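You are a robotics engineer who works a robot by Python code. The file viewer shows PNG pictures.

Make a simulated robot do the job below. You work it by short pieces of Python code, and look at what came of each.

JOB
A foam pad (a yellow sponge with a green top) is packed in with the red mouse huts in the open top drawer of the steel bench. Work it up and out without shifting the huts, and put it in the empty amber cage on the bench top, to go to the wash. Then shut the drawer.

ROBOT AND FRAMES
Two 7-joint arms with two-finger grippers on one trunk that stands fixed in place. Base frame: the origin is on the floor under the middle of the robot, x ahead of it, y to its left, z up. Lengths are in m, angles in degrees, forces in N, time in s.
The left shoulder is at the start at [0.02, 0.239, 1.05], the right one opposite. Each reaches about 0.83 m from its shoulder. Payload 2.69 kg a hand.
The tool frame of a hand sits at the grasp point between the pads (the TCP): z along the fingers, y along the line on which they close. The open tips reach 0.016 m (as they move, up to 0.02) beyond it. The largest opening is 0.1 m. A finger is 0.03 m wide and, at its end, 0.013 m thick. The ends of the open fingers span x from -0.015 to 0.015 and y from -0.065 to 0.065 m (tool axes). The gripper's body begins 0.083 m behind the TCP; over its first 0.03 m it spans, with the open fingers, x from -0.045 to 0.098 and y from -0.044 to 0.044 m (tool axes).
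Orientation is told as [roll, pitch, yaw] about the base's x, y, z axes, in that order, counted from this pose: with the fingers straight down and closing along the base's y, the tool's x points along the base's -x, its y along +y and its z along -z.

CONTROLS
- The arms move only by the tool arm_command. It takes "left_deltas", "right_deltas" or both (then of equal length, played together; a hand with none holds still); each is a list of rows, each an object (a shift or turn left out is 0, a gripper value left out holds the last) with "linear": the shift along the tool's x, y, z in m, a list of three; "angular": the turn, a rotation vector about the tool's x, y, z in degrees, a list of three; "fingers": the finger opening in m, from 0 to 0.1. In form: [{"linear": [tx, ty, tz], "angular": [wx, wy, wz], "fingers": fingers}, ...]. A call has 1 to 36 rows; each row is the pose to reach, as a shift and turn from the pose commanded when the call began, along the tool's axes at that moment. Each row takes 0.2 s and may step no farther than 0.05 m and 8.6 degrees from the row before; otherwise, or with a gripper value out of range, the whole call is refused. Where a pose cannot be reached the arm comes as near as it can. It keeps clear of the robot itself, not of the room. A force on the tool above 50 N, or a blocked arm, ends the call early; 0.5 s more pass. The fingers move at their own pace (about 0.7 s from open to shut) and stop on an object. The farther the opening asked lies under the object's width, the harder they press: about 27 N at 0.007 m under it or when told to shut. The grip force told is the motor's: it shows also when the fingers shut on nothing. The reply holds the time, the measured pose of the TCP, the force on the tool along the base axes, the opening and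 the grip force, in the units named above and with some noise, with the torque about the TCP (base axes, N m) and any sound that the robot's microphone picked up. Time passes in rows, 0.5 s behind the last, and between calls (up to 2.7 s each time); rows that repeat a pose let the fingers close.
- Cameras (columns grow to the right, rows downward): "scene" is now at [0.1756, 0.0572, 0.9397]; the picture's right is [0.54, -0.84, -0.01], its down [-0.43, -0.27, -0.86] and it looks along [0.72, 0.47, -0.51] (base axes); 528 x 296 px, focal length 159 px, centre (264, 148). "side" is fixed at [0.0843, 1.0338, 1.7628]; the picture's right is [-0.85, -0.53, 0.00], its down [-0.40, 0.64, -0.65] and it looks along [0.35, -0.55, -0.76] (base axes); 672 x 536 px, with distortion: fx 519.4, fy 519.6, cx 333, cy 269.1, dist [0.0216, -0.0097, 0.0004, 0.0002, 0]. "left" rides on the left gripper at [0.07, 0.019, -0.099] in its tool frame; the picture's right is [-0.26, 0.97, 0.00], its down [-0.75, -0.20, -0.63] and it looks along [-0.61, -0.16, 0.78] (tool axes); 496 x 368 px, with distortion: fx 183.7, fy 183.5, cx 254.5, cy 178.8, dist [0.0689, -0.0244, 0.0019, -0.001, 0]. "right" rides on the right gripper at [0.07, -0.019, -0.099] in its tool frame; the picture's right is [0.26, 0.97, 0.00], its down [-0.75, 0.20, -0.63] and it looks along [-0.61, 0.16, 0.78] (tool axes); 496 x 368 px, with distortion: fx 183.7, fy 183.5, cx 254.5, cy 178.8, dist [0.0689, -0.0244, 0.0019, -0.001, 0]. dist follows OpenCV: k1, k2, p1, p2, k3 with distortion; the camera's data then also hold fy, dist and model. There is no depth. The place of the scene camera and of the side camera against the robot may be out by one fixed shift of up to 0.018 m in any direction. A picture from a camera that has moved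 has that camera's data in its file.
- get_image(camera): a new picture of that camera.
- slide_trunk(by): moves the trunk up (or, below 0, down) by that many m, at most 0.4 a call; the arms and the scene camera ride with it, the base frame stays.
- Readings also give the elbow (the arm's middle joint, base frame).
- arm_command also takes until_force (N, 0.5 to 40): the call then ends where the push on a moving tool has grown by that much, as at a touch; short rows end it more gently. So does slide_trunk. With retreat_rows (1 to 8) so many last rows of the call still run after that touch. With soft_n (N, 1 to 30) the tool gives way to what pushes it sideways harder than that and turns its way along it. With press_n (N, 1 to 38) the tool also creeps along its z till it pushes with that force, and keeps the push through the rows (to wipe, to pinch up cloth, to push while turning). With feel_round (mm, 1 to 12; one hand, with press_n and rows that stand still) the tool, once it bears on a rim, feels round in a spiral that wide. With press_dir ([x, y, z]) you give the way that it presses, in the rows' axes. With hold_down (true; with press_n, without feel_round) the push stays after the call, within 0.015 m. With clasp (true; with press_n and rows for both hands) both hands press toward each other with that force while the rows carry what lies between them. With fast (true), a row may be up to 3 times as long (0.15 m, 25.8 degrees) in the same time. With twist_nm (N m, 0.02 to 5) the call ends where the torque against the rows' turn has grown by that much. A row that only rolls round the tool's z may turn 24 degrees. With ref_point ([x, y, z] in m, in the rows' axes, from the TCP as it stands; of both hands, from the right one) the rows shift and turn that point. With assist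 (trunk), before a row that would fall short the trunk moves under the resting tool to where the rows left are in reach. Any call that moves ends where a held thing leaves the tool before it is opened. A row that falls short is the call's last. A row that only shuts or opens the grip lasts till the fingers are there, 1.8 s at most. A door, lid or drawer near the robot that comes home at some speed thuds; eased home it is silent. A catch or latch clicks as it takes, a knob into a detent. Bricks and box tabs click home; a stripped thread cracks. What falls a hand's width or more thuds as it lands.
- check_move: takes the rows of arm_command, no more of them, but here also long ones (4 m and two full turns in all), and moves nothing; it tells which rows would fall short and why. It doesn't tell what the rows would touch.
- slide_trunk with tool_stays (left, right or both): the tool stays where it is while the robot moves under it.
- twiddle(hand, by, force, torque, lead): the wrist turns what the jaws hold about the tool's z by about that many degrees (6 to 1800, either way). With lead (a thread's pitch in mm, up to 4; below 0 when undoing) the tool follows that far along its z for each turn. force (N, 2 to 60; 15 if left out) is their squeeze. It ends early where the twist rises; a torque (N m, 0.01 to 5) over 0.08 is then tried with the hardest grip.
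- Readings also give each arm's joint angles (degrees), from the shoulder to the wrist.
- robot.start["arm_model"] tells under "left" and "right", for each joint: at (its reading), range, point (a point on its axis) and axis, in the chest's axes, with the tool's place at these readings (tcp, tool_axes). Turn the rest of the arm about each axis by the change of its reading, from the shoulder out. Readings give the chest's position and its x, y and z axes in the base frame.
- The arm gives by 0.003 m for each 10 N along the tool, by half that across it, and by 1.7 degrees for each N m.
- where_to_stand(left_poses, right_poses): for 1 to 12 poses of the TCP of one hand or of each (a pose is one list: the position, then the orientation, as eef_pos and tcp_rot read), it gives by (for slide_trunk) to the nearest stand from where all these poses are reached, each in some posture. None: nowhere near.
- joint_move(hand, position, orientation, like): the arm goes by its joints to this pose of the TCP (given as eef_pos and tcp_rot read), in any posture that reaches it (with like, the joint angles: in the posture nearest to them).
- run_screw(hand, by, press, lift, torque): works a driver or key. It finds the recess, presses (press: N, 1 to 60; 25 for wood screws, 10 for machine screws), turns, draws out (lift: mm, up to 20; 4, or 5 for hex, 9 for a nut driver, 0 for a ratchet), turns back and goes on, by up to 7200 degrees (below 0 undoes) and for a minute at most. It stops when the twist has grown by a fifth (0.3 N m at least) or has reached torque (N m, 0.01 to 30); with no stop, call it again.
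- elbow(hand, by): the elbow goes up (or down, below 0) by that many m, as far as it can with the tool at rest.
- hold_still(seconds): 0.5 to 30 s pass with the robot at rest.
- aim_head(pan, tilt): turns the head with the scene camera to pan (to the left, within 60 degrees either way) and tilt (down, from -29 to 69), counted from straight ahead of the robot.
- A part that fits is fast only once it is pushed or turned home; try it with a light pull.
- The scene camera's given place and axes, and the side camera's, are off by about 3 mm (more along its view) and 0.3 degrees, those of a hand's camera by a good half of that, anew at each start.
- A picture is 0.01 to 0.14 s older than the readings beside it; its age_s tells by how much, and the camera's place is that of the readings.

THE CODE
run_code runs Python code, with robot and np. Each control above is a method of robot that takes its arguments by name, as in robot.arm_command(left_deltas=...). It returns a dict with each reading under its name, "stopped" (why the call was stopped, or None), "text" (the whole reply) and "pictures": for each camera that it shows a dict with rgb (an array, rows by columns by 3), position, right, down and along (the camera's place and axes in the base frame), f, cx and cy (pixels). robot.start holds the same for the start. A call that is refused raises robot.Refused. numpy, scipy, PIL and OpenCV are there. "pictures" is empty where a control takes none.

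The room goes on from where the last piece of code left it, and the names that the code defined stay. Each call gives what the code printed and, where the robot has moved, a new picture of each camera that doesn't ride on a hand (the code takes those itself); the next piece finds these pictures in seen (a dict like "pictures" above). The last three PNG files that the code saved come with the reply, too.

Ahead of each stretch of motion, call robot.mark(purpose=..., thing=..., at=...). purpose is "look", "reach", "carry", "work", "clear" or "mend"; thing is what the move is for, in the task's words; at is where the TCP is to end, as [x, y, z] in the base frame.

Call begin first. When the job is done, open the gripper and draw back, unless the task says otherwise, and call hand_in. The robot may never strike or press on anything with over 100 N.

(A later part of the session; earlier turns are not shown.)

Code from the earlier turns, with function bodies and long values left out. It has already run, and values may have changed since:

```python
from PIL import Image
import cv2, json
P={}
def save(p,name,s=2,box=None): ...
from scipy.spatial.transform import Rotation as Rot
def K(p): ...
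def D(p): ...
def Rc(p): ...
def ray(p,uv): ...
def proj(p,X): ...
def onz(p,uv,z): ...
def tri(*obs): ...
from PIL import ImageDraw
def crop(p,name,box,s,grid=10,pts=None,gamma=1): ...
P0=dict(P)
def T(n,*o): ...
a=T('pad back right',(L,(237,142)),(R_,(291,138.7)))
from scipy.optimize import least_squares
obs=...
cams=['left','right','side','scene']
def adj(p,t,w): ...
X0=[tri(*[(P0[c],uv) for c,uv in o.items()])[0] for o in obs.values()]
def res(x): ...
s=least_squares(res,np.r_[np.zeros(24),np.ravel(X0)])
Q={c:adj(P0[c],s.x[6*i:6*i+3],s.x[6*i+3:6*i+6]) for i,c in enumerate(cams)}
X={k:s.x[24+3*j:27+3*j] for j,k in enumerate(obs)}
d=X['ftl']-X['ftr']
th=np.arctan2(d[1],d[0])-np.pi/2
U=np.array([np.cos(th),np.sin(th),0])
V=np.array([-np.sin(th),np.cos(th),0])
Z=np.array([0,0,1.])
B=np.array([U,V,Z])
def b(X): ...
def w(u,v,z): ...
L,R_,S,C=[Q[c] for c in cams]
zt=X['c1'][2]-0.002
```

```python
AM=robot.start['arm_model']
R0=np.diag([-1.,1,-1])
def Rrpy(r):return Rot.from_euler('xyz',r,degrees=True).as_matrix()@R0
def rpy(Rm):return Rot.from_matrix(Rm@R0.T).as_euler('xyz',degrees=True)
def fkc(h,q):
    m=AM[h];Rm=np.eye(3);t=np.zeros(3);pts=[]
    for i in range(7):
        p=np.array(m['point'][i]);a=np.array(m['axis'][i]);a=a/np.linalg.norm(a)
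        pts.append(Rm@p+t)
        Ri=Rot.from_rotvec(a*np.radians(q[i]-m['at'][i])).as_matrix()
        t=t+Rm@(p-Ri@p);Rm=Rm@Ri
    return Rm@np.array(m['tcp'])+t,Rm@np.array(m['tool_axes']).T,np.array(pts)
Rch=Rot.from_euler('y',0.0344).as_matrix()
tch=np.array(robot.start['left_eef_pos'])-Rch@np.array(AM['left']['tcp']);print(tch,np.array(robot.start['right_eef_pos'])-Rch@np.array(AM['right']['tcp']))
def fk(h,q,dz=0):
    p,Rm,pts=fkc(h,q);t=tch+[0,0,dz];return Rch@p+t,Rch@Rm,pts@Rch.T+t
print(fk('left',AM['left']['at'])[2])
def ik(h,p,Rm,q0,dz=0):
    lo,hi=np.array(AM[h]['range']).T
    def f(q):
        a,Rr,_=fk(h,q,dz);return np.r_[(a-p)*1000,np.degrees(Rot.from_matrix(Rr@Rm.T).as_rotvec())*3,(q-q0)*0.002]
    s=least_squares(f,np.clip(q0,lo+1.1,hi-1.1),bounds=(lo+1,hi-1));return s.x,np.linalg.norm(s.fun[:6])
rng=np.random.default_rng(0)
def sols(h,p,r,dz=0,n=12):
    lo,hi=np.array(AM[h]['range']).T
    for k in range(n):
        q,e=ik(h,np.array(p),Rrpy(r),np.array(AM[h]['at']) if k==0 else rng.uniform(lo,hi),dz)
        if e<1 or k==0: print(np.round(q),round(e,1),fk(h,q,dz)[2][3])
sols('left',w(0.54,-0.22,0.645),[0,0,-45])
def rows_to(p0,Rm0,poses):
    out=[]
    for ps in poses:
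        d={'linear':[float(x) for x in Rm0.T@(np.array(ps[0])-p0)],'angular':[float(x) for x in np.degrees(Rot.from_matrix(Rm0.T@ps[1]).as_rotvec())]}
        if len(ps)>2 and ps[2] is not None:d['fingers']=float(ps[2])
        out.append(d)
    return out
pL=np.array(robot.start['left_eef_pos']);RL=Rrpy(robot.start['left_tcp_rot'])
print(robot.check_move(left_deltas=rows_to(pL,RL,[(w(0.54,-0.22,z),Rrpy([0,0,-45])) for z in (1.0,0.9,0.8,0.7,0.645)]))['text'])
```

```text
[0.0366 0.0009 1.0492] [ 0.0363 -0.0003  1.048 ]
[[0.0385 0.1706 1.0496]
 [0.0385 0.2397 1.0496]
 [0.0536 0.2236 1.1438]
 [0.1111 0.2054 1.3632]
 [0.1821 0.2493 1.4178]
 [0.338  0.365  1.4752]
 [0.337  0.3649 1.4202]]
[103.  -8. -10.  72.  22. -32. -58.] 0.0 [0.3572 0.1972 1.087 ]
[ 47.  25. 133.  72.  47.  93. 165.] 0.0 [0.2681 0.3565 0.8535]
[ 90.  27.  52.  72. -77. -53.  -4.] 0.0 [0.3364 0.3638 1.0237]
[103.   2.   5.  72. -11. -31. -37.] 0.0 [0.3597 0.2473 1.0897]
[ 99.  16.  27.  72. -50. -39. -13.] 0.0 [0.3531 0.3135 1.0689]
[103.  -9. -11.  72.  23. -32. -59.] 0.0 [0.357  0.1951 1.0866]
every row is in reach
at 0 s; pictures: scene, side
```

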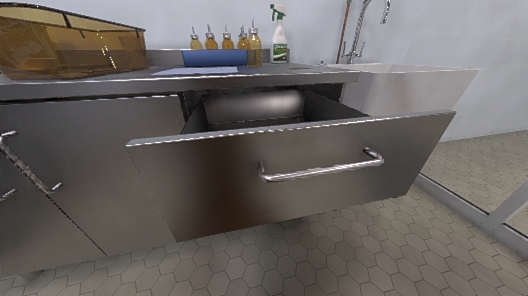

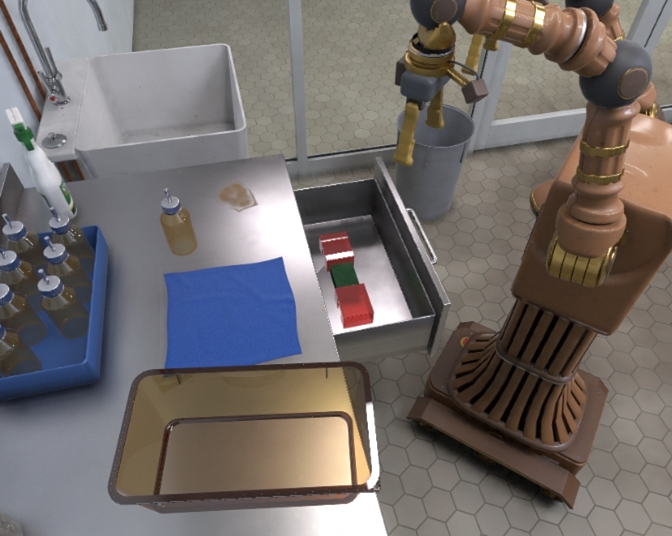

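```python
from scipy.spatial.transform import Slerp
last=robot.start
def pose(h,r=None):
    r=r or last
    return np.array(r[h+'_eef_pos']),Rrpy(r[h+'_tcp_rot'])
def bez(pts,t):
    pts=[np.array(p,float) for p in pts]
    while len(pts)>1: pts=[a*(1-t)+c*t for a,c in zip(pts[:-1],pts[1:])]
    return pts[0]
def ease(t):return t*t*(3-2*t)
def path(ctrl,Ra,Rb,n,f=None,rot=(0,1)):
    ts=np.linspace(0,1,400);Pp=np.array([bez(ctrl,t) for t in ts]);sl=np.r_[0,np.cumsum(np.linalg.norm(np.diff(Pp,axis=0),axis=1))];sl/=sl[-1]
    sr=Slerp([0,1],Rot.from_matrix([Ra,Rb]));out=[]
    for k in range(1,n+1):
        e=ease(k/n);p=np.array([np.interp(e,sl,Pp[:,i]) for i in range(3)])
        er=ease(float(np.clip((k/n-rot[0])/(rot[1]-rot[0]),0,1)))
        out.append((p,sr(er).as_matrix(),None if f is None else f[0]+(f[1]-f[0])*e))
    return out
def show(r,h='left'):
    print('t',r['time'],'stopped',r['stopped'],'pos',r[h+'_eef_pos'],'bench',b(np.array(r[h+'_eef_pos'])),'rot',r[h+'_tcp_rot'],'F',r[h+'_wrist_force'],'T',r[h+'_wrist_torque'],'w',r[h+'_width'],r[h+'_grasp_force'],'q',r[h+'_joint angles'],'elbow',r[h+'_elbow'],'chest',r['chest position'])
def img(c):
    return robot.get_image(camera=c)['pictures'][c]
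p0,Ra=pose('left');Rg=Rrpy([0,0,-45])
tgt=w(0.54,-0.22,0.745)
ps=path([p0,w(0.535,-0.22,1.05),tgt],Ra,Rg,20,rot=(0,0.7))
rows=rows_to(p0,Ra,ps)
rows[8]['fingers']=0.088
print(max(np.linalg.norm(a[0]-c[0]) for a,c in zip(ps[:-1],ps[1:])))
ck=robot.check_move(left_deltas=rows)['text'];print(ck)
if 'every row' in ck:
    robot.mark(purpose='reach',thing='foam pad',at=[float(x) for x in tgt])
    last=robot.arm_command(left_deltas=rows);show(last);print(last['text'],last['pictures'].keys())
    L1=img('left');save(L1,'a.png',2);crop(L1,'b.png',(170,70,350,230),6,gamma=0.7)
```

```text
0.04471572512116214
every row is in reach
t 4.6 stopped None pos [0.5372, 0.2249, 0.7441] bench [ 0.5388 -0.2209  0.7441] rot [-0.1, 0.2, -45.2] F [-0.1, 0.2, 0.2] T [0.02, 0.03, 0.05] w 0.0881 0.1 q [117.8, -9.6, -9.5, 81.2, 21.1, -38.1, -57.9] elbow [0.3146, 0.1914, 1.1734] chest [0.0191, -0.0002, 1.0495]
time: 4.6
left_eef_pos: [0.5372, 0.2249, 0.7441]
left_tcp_rot: [-0.1, 0.2, -45.2]
left_wrist_force: [-0.1, 0.2, 0.2]
left_wrist_torque: [0.02, 0.03, 0.05]
left_width: 0.0881
left_grasp_force: 0.1
left_joint angles: [117.8, -9.6, -9.5, 81.2, 21.1, -38.1, -57.9]
left_elbow: [0.3146, 0.1914, 1.1734]
right_eef_pos: [0.3648, 0.0107, 1.244]
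right_tcp_rot: [-0.2, 0.2, 0.0]
right_wrist_force: [1.5, -0.1, 0.8]
right_wrist_torque: [-0.01, -0.01, 0.02]
right_width: 0.1001
right_grasp_force: 0.0
right_joint angles: [144.8, 1.0, 84.1, 56.2, 139.8, 114.4, -116.4]
right_elbow: [0.2095, -0.215, 1.3133]
left joints allow a turn about the tool's z of: [160.0, -70.0]
trunk travel left (down, up): [-0.277, 0.413]
chest position: [0.0191, -0.0002, 1.0495]
chest axes: [[0.9998, -0.0001, -0.0173], [0.0001, 1.0, 0.0], [0.0173, 0.0, 0.9998]]
head pan, tilt: [32.6, 29.9] dict_keys([])
at 5 s; pictures: scene, side, a.png, b.png
```

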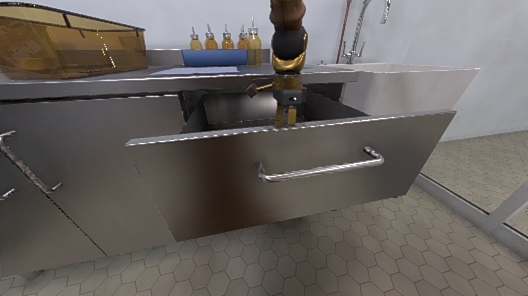

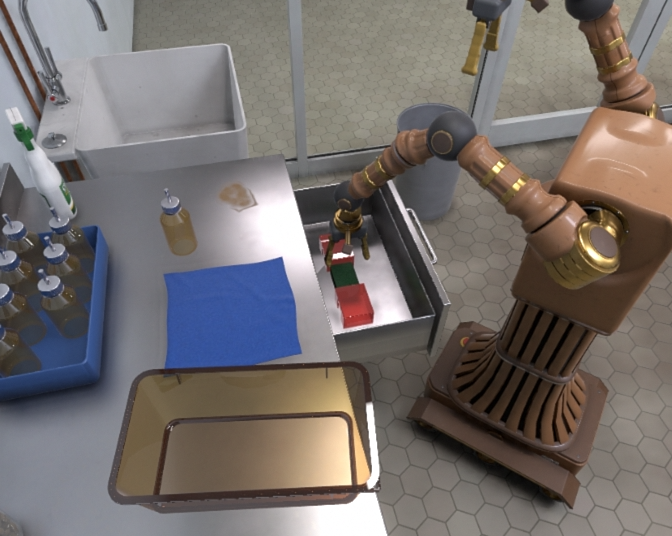

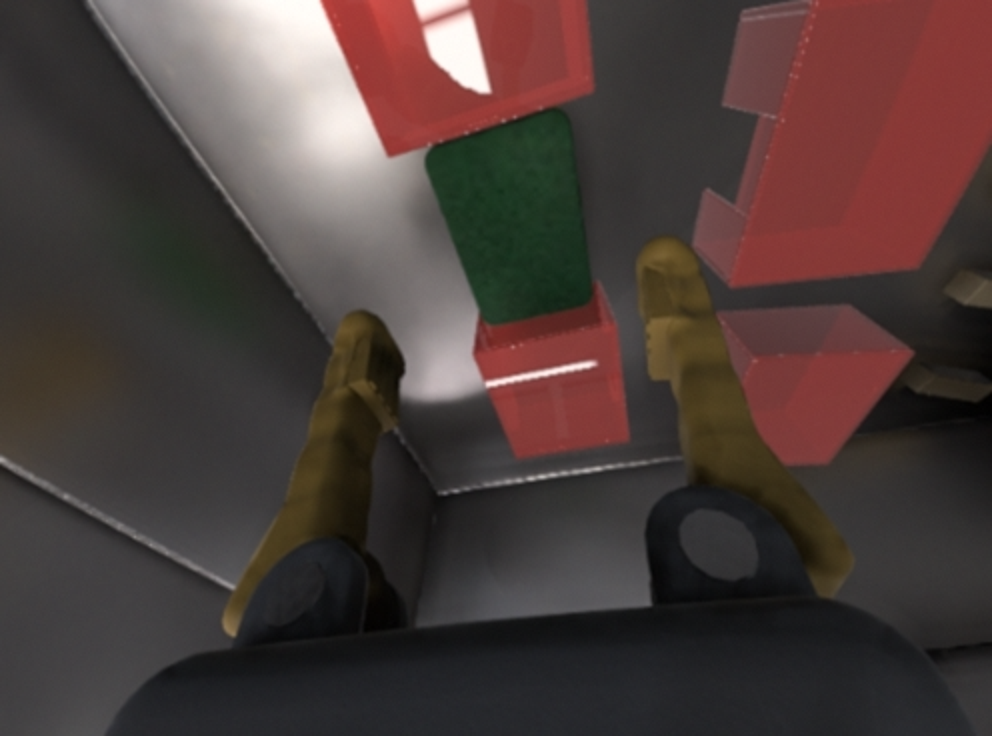

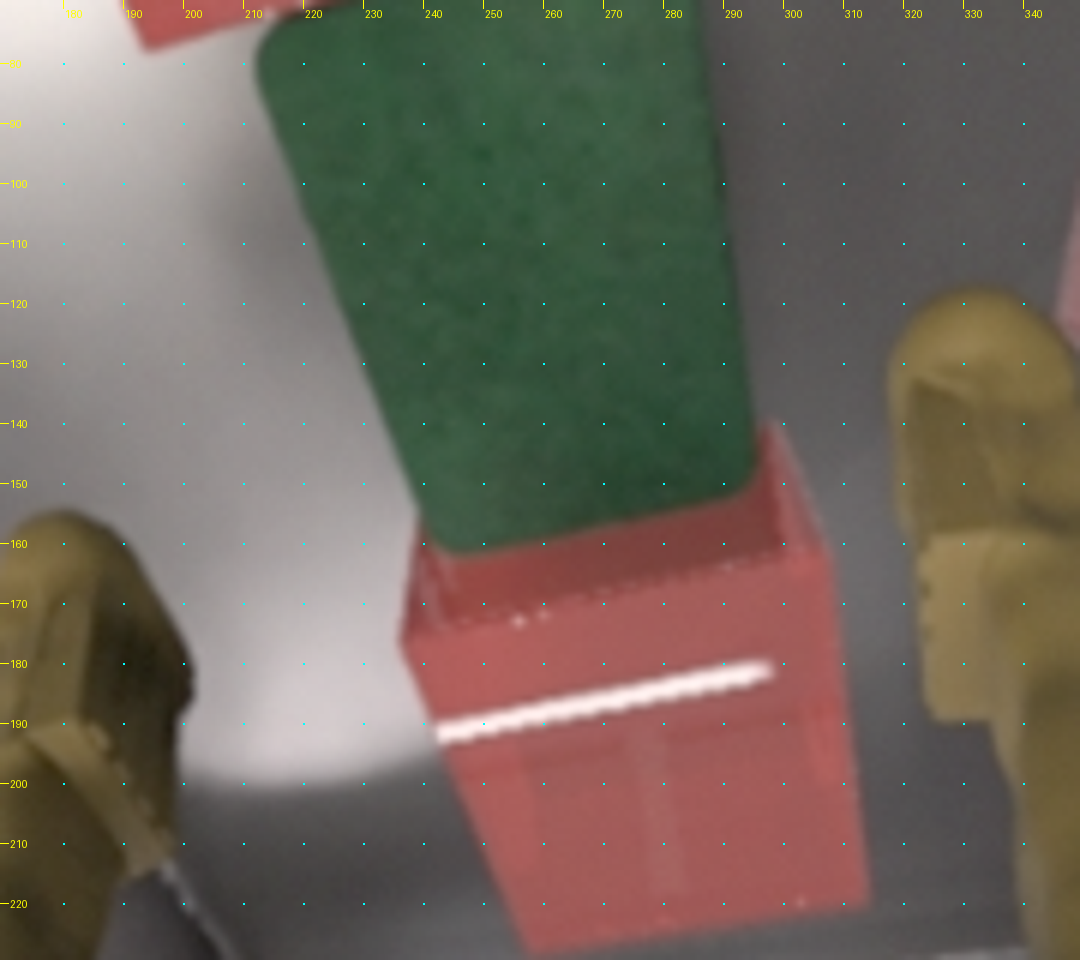

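```python
def ortho(p,z,name,ur=(0.47,0.67),vr=(-0.39,-0.07),s=3500,gamma=0.7):
    us=np.arange(ur[0],ur[1],1/s);vs=np.arange(vr[1],vr[0],-1/s)
    UU,VV=np.meshgrid(us,vs);Xw=np.stack([UU,VV,np.full_like(UU,z)],-1).reshape(-1,3)@B
    uv=proj(p,Xw).reshape(*UU.shape,2).astype(np.float32)
    a=cv2.remap(p['rgb'],uv[...,0],uv[...,1],cv2.INTER_CUBIC);a0=a
    a=(255*(a/255.)**gamma).astype(np.uint8)
    im=Image.fromarray(a);d=ImageDraw.Draw(im)
    for u in np.arange(np.ceil(ur[0]*100)/100,ur[1],0.01):
        d.text(((u-ur[0])*s,0),'%.2f'%u,fill='yellow')
        for v in np.arange(np.ceil(vr[0]*100)/100,vr[1],0.01):
            x,y=(u-ur[0])*s,(vr[1]-v)*s;d.rectangle([x-1,y-1,x,y],fill='cyan')
    for v in np.arange(np.ceil(vr[0]*100)/100,vr[1],0.01): d.text((0,(vr[1]-v)*s),'%.2f'%v,fill='yellow')
    if name: im.save(name)
    return a0
ortho(L1,0.66,'a.png');
crop(L1,'b.png',(170,20,320,110),7,gamma=0.7)
for n,o in dict(hutR_backright=[(L1,(315,220.5)),(L,(228.5,163)),(R_,(267.5,154.7))],hutL_backright=[(L1,(296.5,45.5)),(L,(250.5,126)),(R_,(314.3,132)),(S,(335,287))],hutL_frontright=[(L1,(193.5,78.3)),(S,(363.5,282.7))],floor=[(L1,(219,247)),(L,(183,155)),(S,(370.5,214.7))],pad=[(L1,(296,151)),(S,(329.5,265)),(R_,(290.5,139.2))],pad2=[(L1,(242,163.3)),(S,(351.5,262))]).items():
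    X_,e=tri(*o);print(n,b(X_),e)
a=L1['rgb'].astype(int);m=((a[...,1]-a[...,0]>12)&(a[...,1]-a[...,2]>8)).astype(np.uint8);m[:,:200]=0
cs,_=cv2.findContours(m,cv2.RETR_EXTERNAL,cv2.CHAIN_APPROX_NONE);c=max(cs,key=len)[:,0]
for z in (0.65,0.655,0.66,0.665):
    pts=np.array([b(onz(L1,uv,z))[:2] for uv in c]);print(z,cv2.minAreaRect((pts*1000).astype(np.float32)))
    mid=(pts[:,1]>-0.25)&(pts[:,1]<-0.19)
    for sgn in(-1,1):
        k=mid&(sgn*(pts[:,0]-0.54)>0);f=np.polyfit(pts[k,1]+0.22,pts[k,0],1);print('  ',np.degrees(f[0]),f[1])
```

```text
hutR_backright [ 0.5821 -0.371   0.6797] [array([-1.8, -0.6]), array([0.2, 0.4]), array([0.1, 0.1])]
hutL_backright [ 0.5814 -0.1701  0.6818] [array([-3. ,  0.3]), array([-0., -0.]), array([0.1, 0.1]), array([-0.6, -0.1])]
hutL_frontright [ 0.5017 -0.1708  0.6761] [array([-0.8,  0.4]), array([-0.3,  0.1])]
floor [ 0.393  -0.4691  0.6315] [array([-1.3, -1.4]), array([0.5, 0.6]), array([ 0.1, -0.5])]
pad [ 0.5733 -0.2624  0.666 ] [array([-1.4, -1.5]), array([ 0. , -0.1]), array([-0.1,  0.5])]
pad2 [ 0.5044 -0.2827  0.6378] [array([-0.3,  0.1]), array([-0.2,  0.1])]
0.65 ((542.7294311523438, -224.20449829101562), (97.42430877685547, 68.08943176269531), 89.7249526977539)
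   -0.24789186301577737 0.5094856252864183
   0.36557186770178873 0.5760757618279837
0.655 ((543.1436157226562, -222.36785888671875), (94.90166473388672, 66.326416015625), 89.72492980957031)
   -0.20408682838541922 0.5107491188524359
   0.4691293909273422 0.5756058646401707
0.66 ((543.5576782226562, -220.53123474121094), (92.37902069091797, 64.5633544921875), 89.72493743896484)
   -0.2084443825659426 0.5120334426664755
   0.43932007782442495 0.5751343438159415
0.665 ((543.971923828125, -218.69464111328125), (89.85637664794922, 62.80026626586914), 89.72496795654297)
   -0.17480468111960235 0.5133207956357163
   0.3777447567438277 0.574674215078906
at 5 s; pictures: a.png, b.png
```

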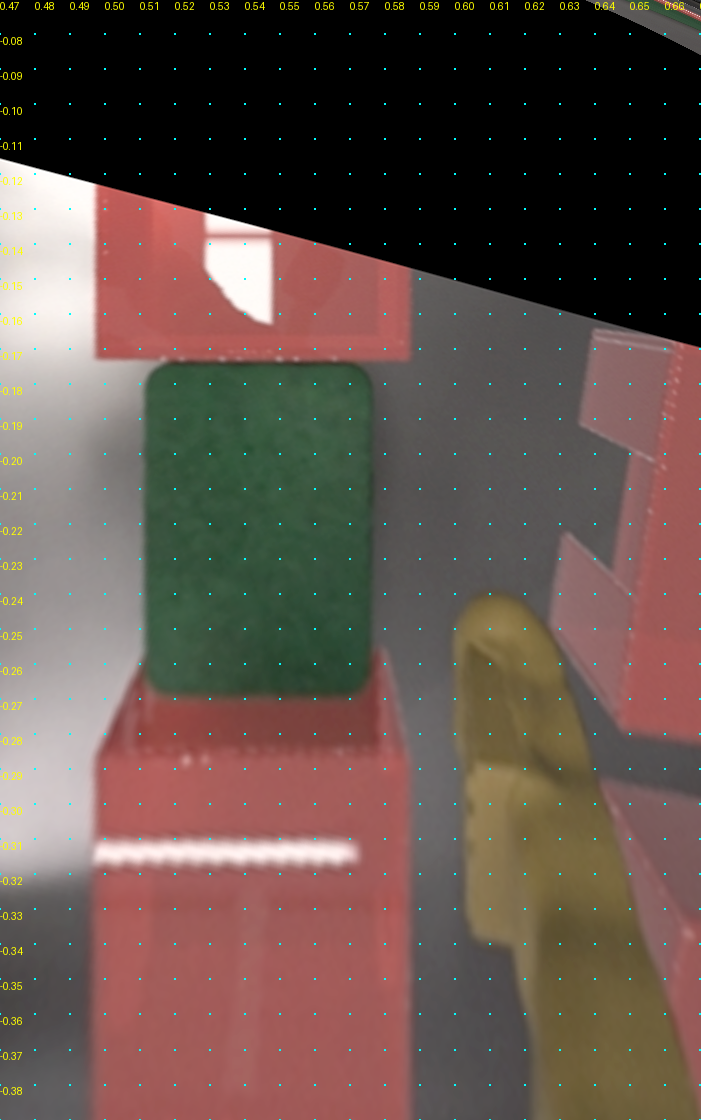

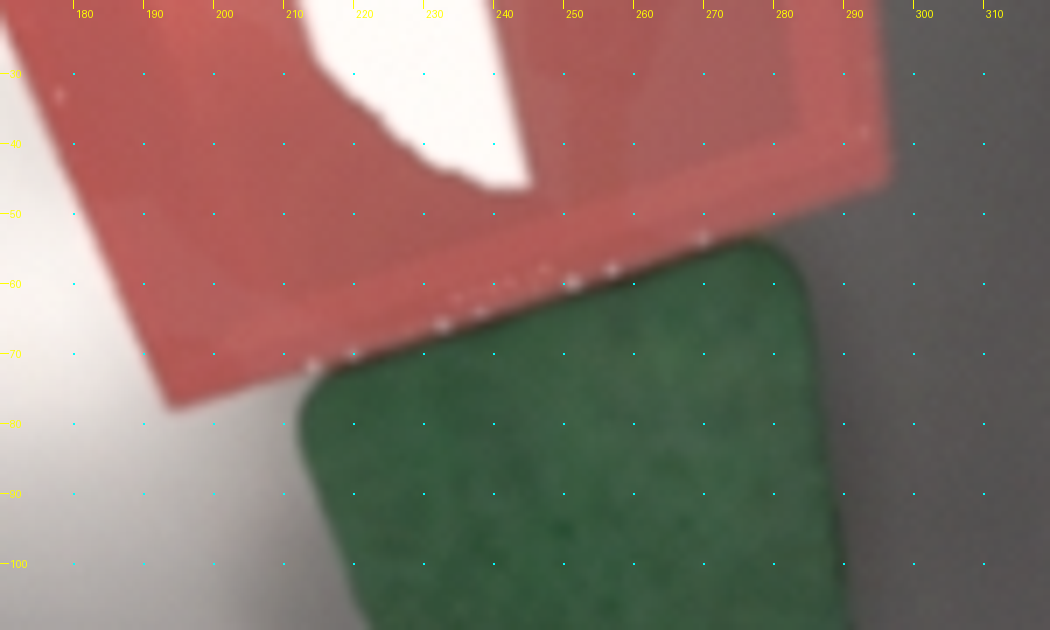

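```python
cmd=(tgt.copy(),Rg.copy())
t2=w(0.5425,-0.22,0.664)
ps=path([cmd[0],w(0.5425,-0.22,0.71),t2],Rg,Rg,8)
robot.mark(purpose='reach',thing='foam pad',at=[float(x) for x in t2])
last=robot.arm_command(left_deltas=rows_to(*cmd,ps));show(last);cmd=(t2,Rg)
L2=img('left');crop(L2,'a.png',(0,0,496,368),2,grid=20,gamma=0.75);crop(L2,'b.png',(150,60,380,310),4,gamma=0.7)
ortho(L2,0.66,'c.png');
```

```text
t 7.3 stopped None pos [0.5376, 0.226, 0.6635] bench [ 0.5399 -0.2204  0.6635] rot [-0.1, 0.2, -45.2] F [-0.6, -0.1, -0.1] T [0.02, -0.02, 0.02] w 0.0881 0.0 q [106.1, -8.1, -9.2, 73.9, 20.3, -33.2, -57.0] elbow [0.3385, 0.1963, 1.1108] chest [0.019, -0.0002, 1.0495]
at 7 s; pictures: scene, side, a.png, b.png, c.png
```

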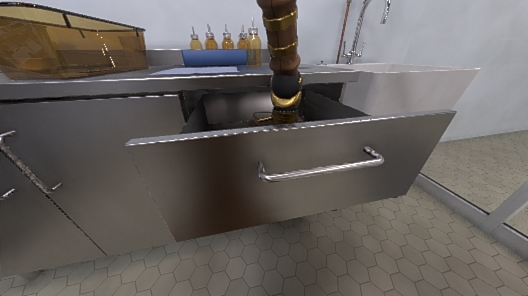

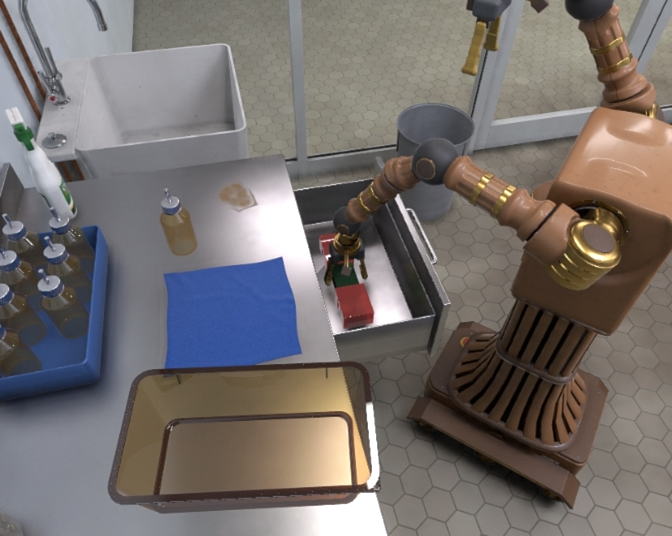

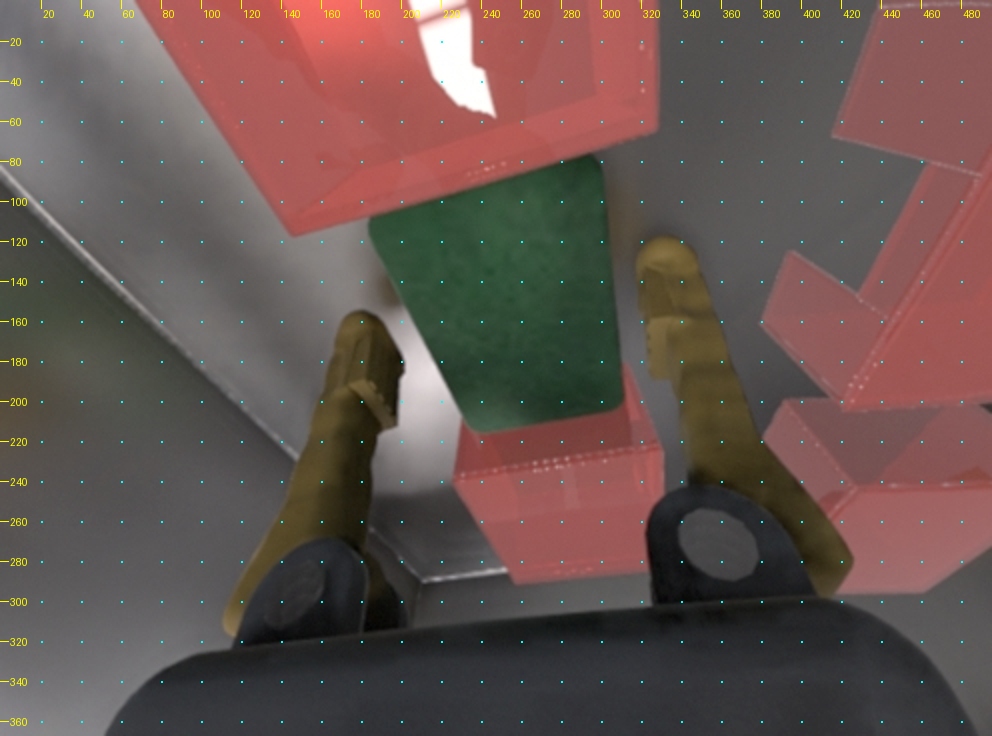

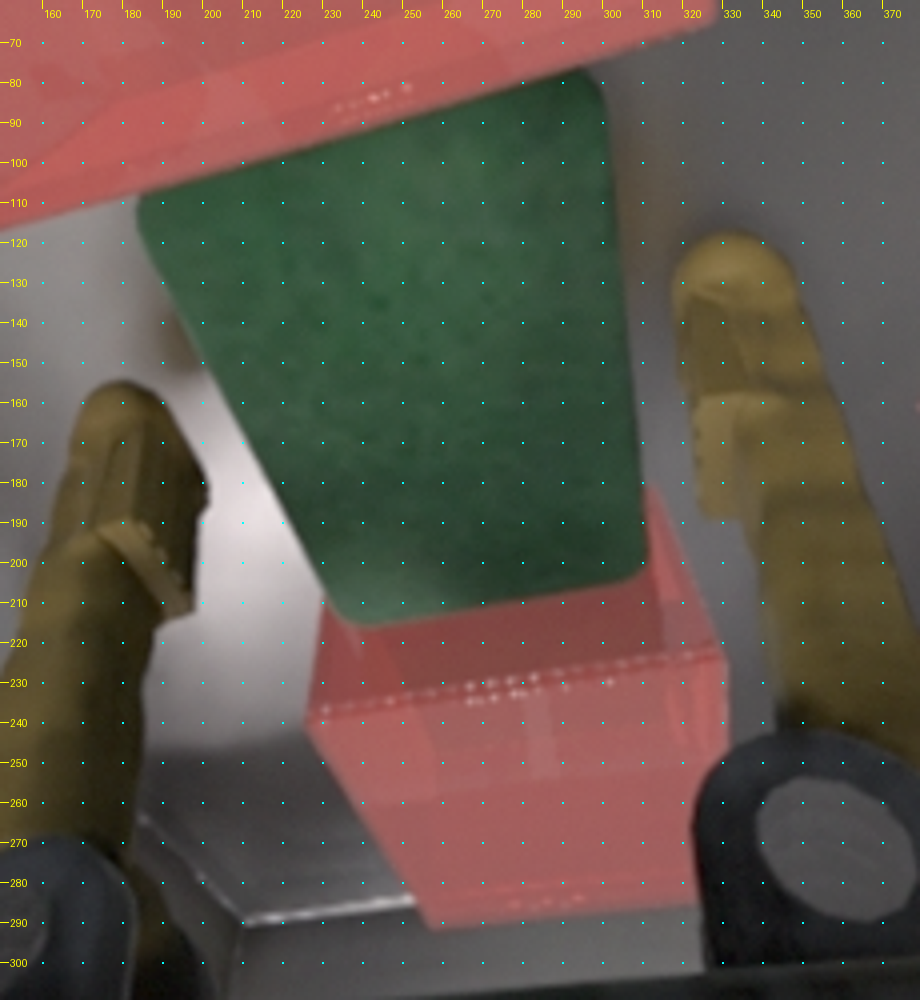

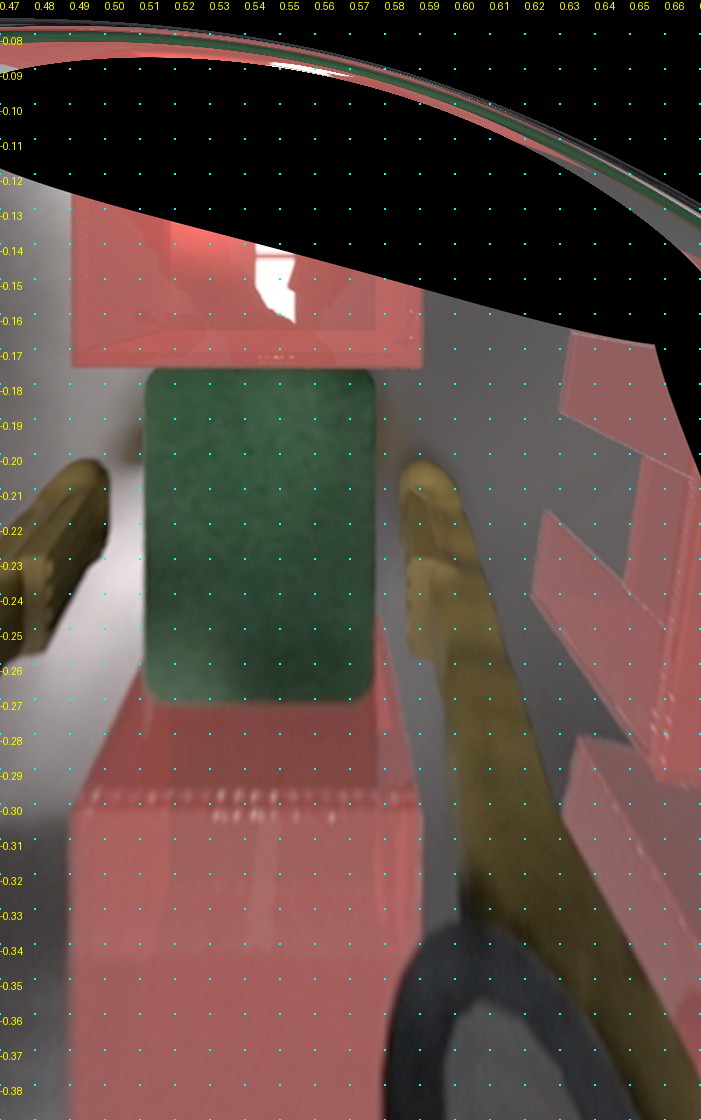

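```python
t3=cmd[0]+w(0.004,0,-0.0105)
ps=[(cmd[0]+w(0.0025,0,-0.004),Rg,0.084),(cmd[0]+w(0.004,0,-0.008),Rg,0.079),(t3,Rg,0.074),(t3,Rg,0.068),(t3,Rg,0.062),(t3,Rg,0.057)]
robot.mark(purpose='reach',thing='foam pad',at=[float(x) for x in t3])
last=robot.arm_command(left_deltas=rows_to(*cmd,ps));show(last);cmd=(t3,Rg)
L3=img('left');crop(L3,'a.png',(100,30,420,320),3,grid=20,gamma=0.75)
ortho(L3,0.68,'c.png');
```

```text
t 9.5 stopped None pos [0.5396, 0.2297, 0.6532] bench [ 0.5439 -0.2192  0.6532] rot [0.0, 0.3, -45.1] F [-0.1, -0.7, 0.3] T [0.01, 0.02, 0.0] w 0.0554 3.4 q [104.2, -7.6, -9.4, 72.0, 20.1, -33.0, -56.9] elbow [0.3382, 0.2001, 1.1014] chest [0.0191, -0.0002, 1.0495]
at 10 s; pictures: scene, side, a.png, c.png
```

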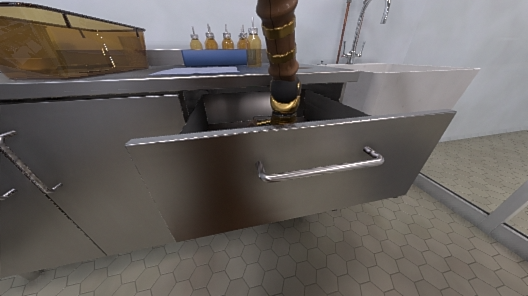

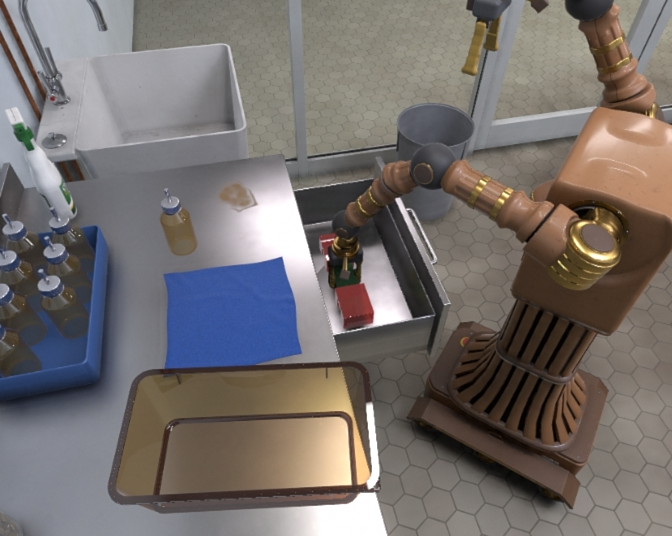

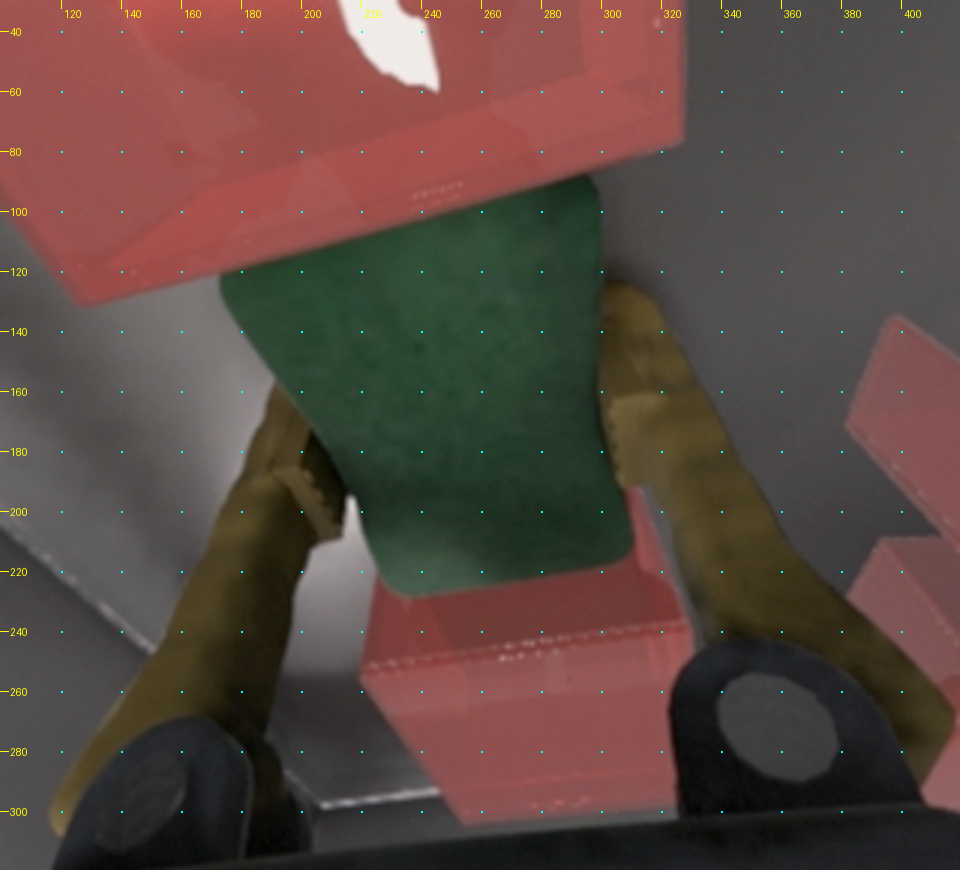

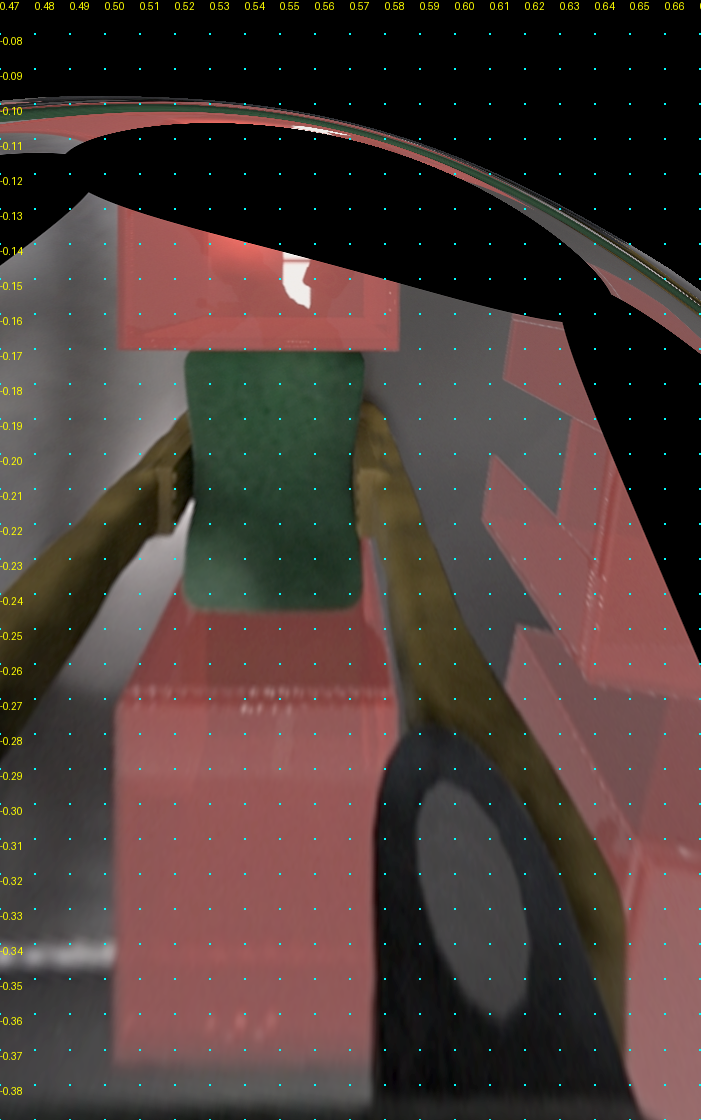

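```python
t4=cmd[0]+w(0,0,0.02)
ps=path([cmd[0],t4],Rg,Rg,9)
robot.mark(purpose='work',thing='foam pad',at=[float(x) for x in t4])
last=robot.arm_command(left_deltas=rows_to(*cmd,ps));show(last);cmd=(t4,Rg)
L4=img('left');crop(L4,'a.png',(100,30,420,320),3,grid=20,gamma=0.75)
ortho(L4,0.68,'c.png');
```

```text
t 11.5 stopped None pos [0.5396, 0.2299, 0.6714] bench [ 0.5441 -0.2191  0.6714] rot [0.1, 0.2, -45.0] F [-0.5, 0.6, 0.8] T [-0.03, 0.0, -0.02] w 0.0554 2.7 q [107.1, -7.8, -9.2, 74.2, 19.8, -33.8, -56.8] elbow [0.3342, 0.1994, 1.1151] chest [0.0191, -0.0002, 1.0495]
at 12 s; pictures: scene, side, a.png, c.png
```

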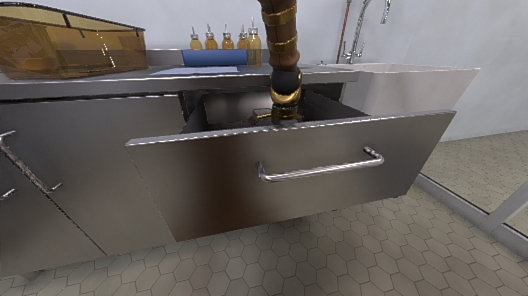

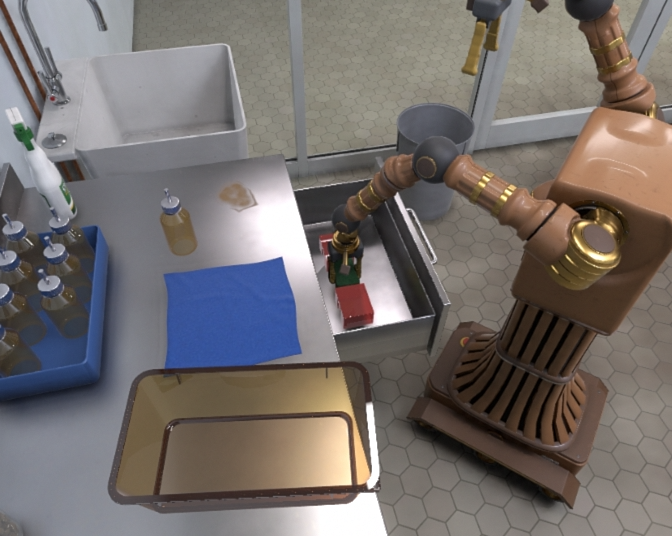

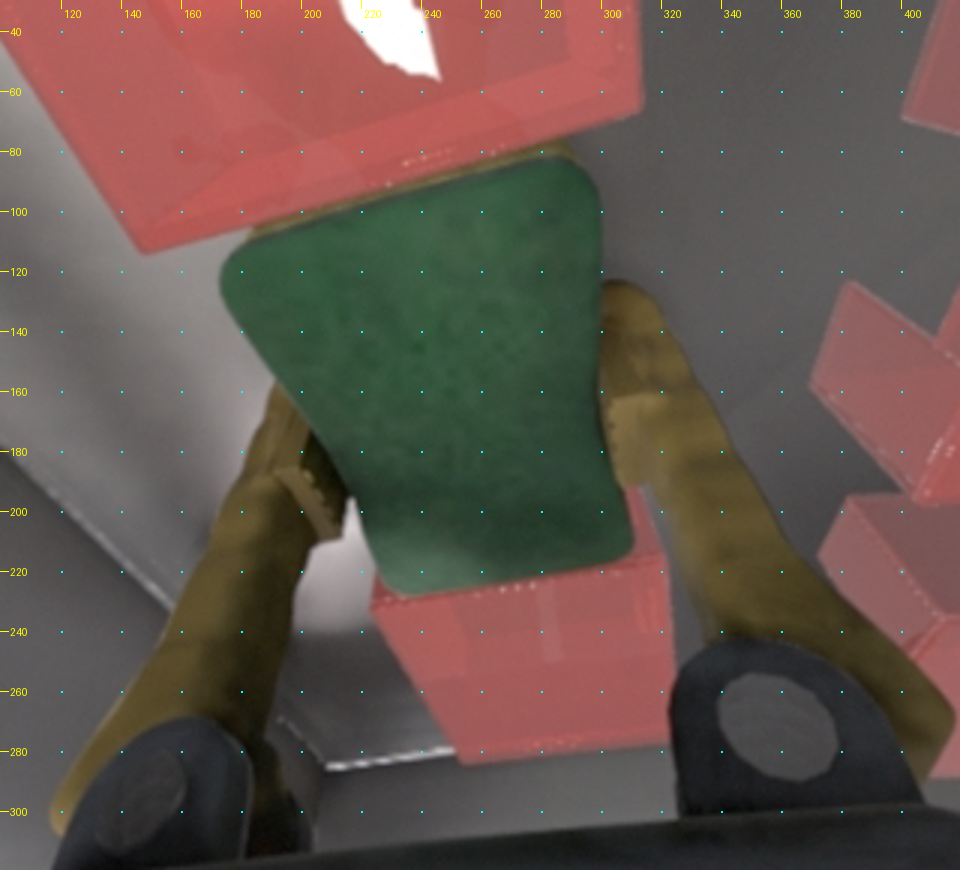

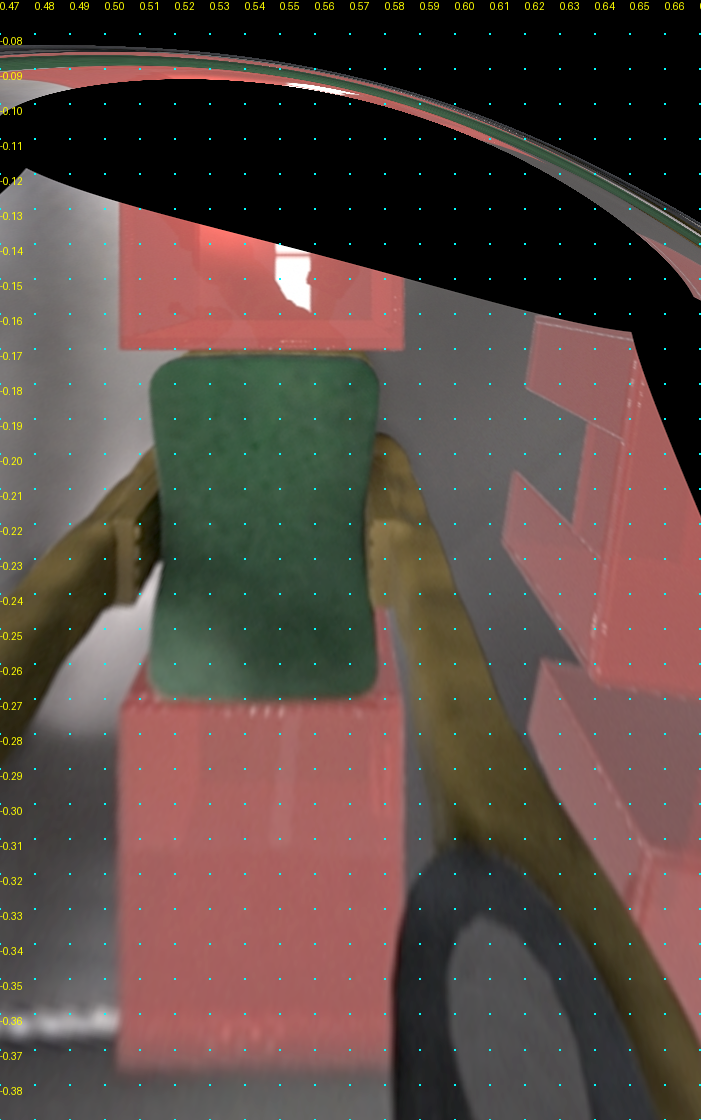

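```python
t5=cmd[0]+w(0,0,0.055)
ps=path([cmd[0],t5],Rg,Rg,11)
rows=rows_to(*cmd,ps);rows[-2]['fingers']=0.051
robot.mark(purpose='work',thing='foam pad',at=[float(x) for x in t5])
last=robot.arm_command(left_deltas=rows);show(last);cmd=(t5,Rg)
L5=img('left');save(L5,'a.png');ortho(L5,0.68,'c.png');
ca=np.radians(34.3);A=np.array([np.cos(ca),np.sin(ca),0]);Bv=np.array([-np.sin(ca),np.cos(ca),0]);cc=np.array([0.3646,0.811,0])
def tilt(deg,az=63):  # fingers lean out along az
    return Rot.from_rotvec(np.radians(deg)*np.array([np.sin(np.radians(az)),-np.cos(np.radians(az)),0])).as_matrix()
Rc0=Rrpy([0,0,34.3]);print((tilt(10)@Rc0)[:,2])
for z,tl in [(1.075,10),(1.075,14),(1.0,8),(0.95,4),(0.91,0),(0.91,3)]:
    p=cc-0.05*A-0.005*Bv+[0,0,z];q,e=ik('left',p,tilt(tl)@Rc0,np.array([130,55,-40,50,0,-70,-30.]));print(z,tl,p,q.round(),round(e,1),fk('left',q)[2][3])
```

```text
t 14.1 stopped None pos [0.539, 0.2293, 0.7281] bench [ 0.5432 -0.2191  0.7281] rot [-0.1, 0.2, -45.1] F [0.1, -0.2, -0.4] T [-0.01, 0.01, -0.03] w 0.0511 4.6 q [115.1, -9.0, -10.0, 79.2, 21.2, -37.3, -58.1] elbow [0.3196, 0.1914, 1.1618] chest [0.0174, 0.0007, 1.0511]
[ 0.0788  0.1547 -0.9848]
1.075 10 [0.3261 0.7787 1.075 ] [145.  48. -45.  24.  -1. -89. -27.] 0.0 [0.1729 0.4922 1.2013]
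1.075 14 [0.3261 0.7787 1.075 ] [152.  42. -50.  39.  -1. -78. -27.] 0.0 [0.1624 0.4736 1.236 ]
1.0 8 [0.3261 0.7787 1.    ] [146.  47. -47.  40.   0. -76. -28.] 0.0 [0.1725 0.4894 1.2061]
0.95 4 [0.3261 0.7787 0.95  ] [139.  51. -42.  38.   1. -76. -28.] 0.0 [0.1804 0.5021 1.1753]
0.91 0 [0.3261 0.7787 0.91  ] [128.  55. -36.  30.   3. -81. -28.] 0.0 [0.1881 0.5141 1.1341]
0.91 3 [0.3261 0.7787 0.91  ] [135.  53. -40.  39.   2. -73. -28.] 0.0 [0.1841 0.5071 1.1594]
at 14 s; pictures: scene, side, a.png, c.png
```

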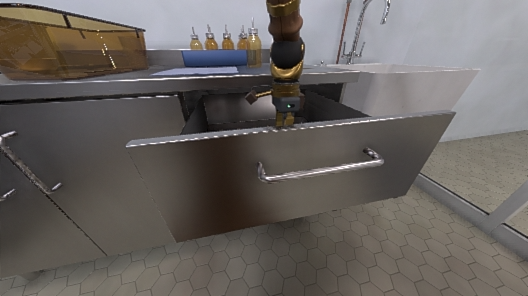

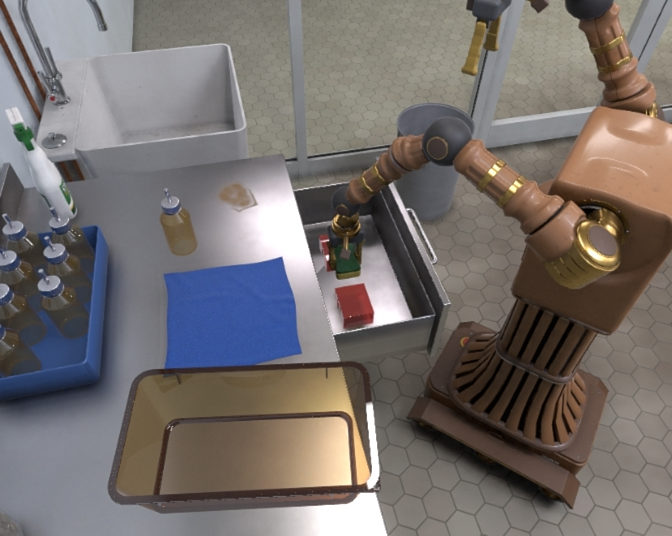

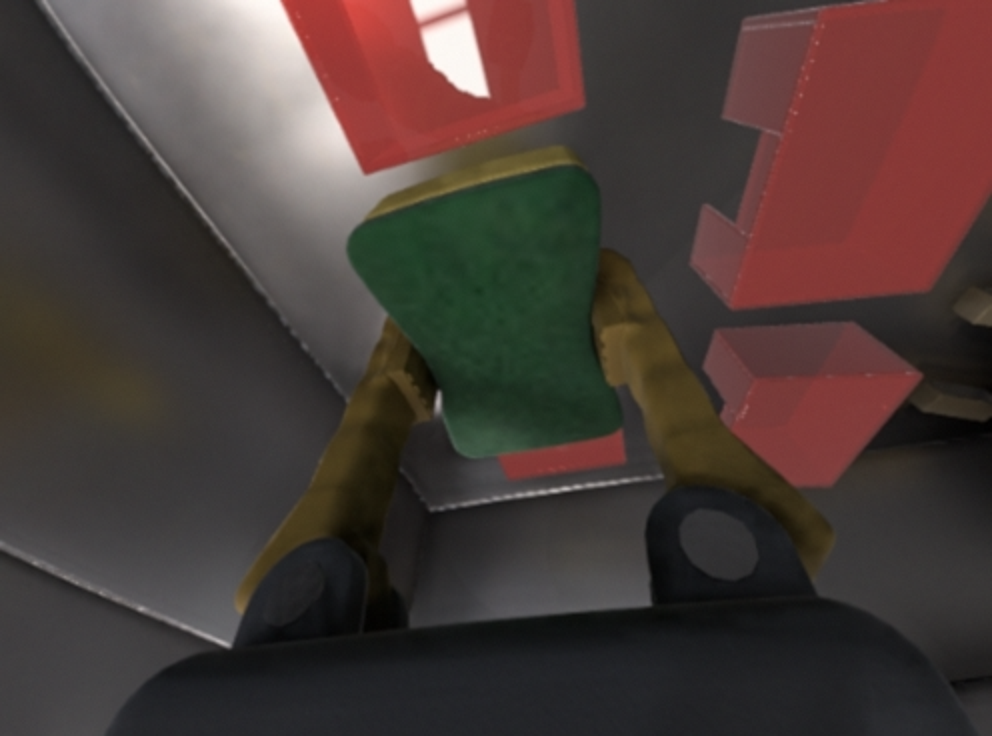

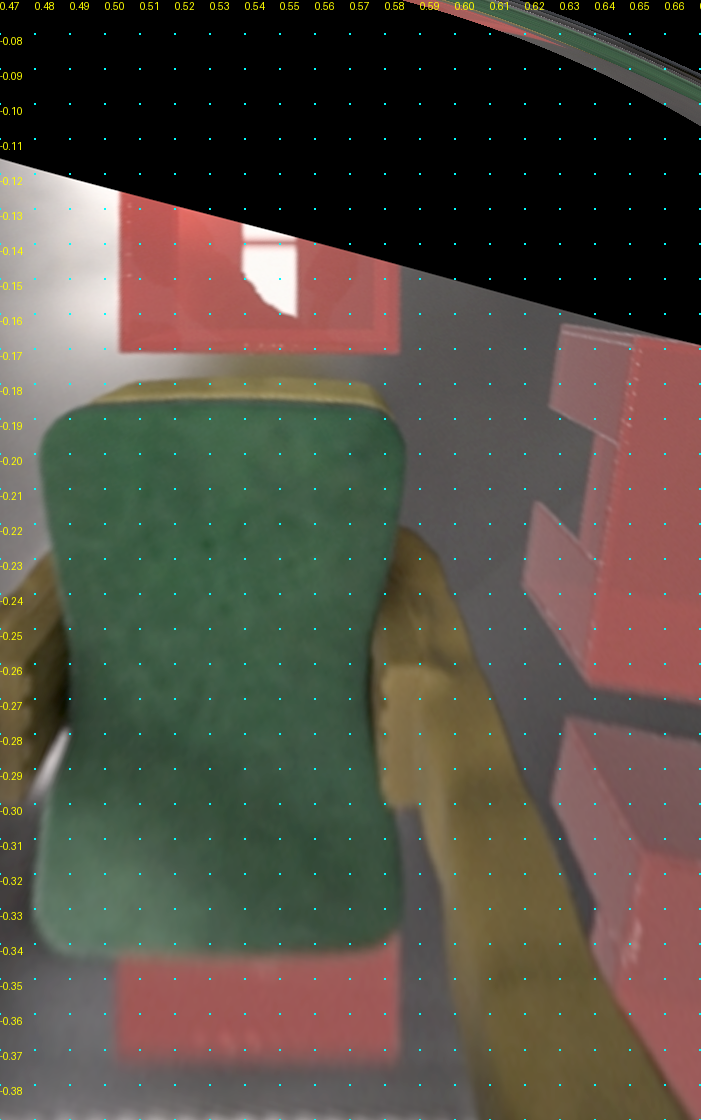

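```python
ph=cc-0.05*A-0.005*Bv+[0,0,1.068];Rh=tilt(14)@Rc0
ps=path([cmd[0],cmd[0]+[0,0,0.40],np.array([0.40,0.52,1.13]),ph],Rg,Rh,28,rot=(0.15,0.95))
for p,Rm,_ in ps[::2]: print(p,b(p)[:2],'cage coords',round((p-cc)@A,3),round((p-cc)@Bv,3))
print(max(np.linalg.norm(a[0]-c[0]) for a,c in zip(ps[:-1],ps[1:])))
pr=cc-0.05*A-0.005*Bv+[0,0,0.91]
ck=robot.check_move(left_deltas=rows_to(*cmd,ps+path([ph,pr],Rh,tilt(2)@Rc0,6)))['text'];print(ck)
```

```text
[0.5419 0.231  0.7316] [ 0.5465 -0.22  ] cage coords -0.18 -0.579
[0.5417 0.2314 0.7548] [ 0.5467 -0.2195] cage coords -0.18 -0.579
[0.5404 0.2342 0.7978] [ 0.5477 -0.2166] cage coords -0.18 -0.576
[0.5362 0.243  0.8562] [ 0.5509 -0.2074] cage coords -0.178 -0.566
[0.5264 0.2635 0.9242] [ 0.5585 -0.1861] cage coords -0.175 -0.544
[0.5084 0.3023 0.9925] [ 0.5732 -0.1458] cage coords -0.168 -0.501
[0.4815 0.3623 1.0478] [ 0.5966 -0.0844] cage coords -0.156 -0.437
[0.4495 0.4367 1.0816] [ 0.6266 -0.0092] cage coords -0.141 -0.357
[0.4174 0.5153 1.0959] [0.6596 0.0691] cage coords -0.123 -0.274
[0.3885 0.5907 1.0971] [0.6925 0.1429] cage coords -0.104 -0.195
[0.3644 0.6581 1.0909] [0.723  0.2076] cage coords -0.086 -0.126
[0.3458 0.7137 1.082 ] [0.7492 0.2599] cage coords -0.07 -0.07
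[0.3333 0.754  1.0737] [0.7689 0.2973] cage coords -0.058 -0.029
[0.3269 0.7758 1.0687] [0.7798 0.3172] cage coords -0.051 -0.008
0.04399720018736899
every row is in reach
at 14 s; pictures: scene, side
```

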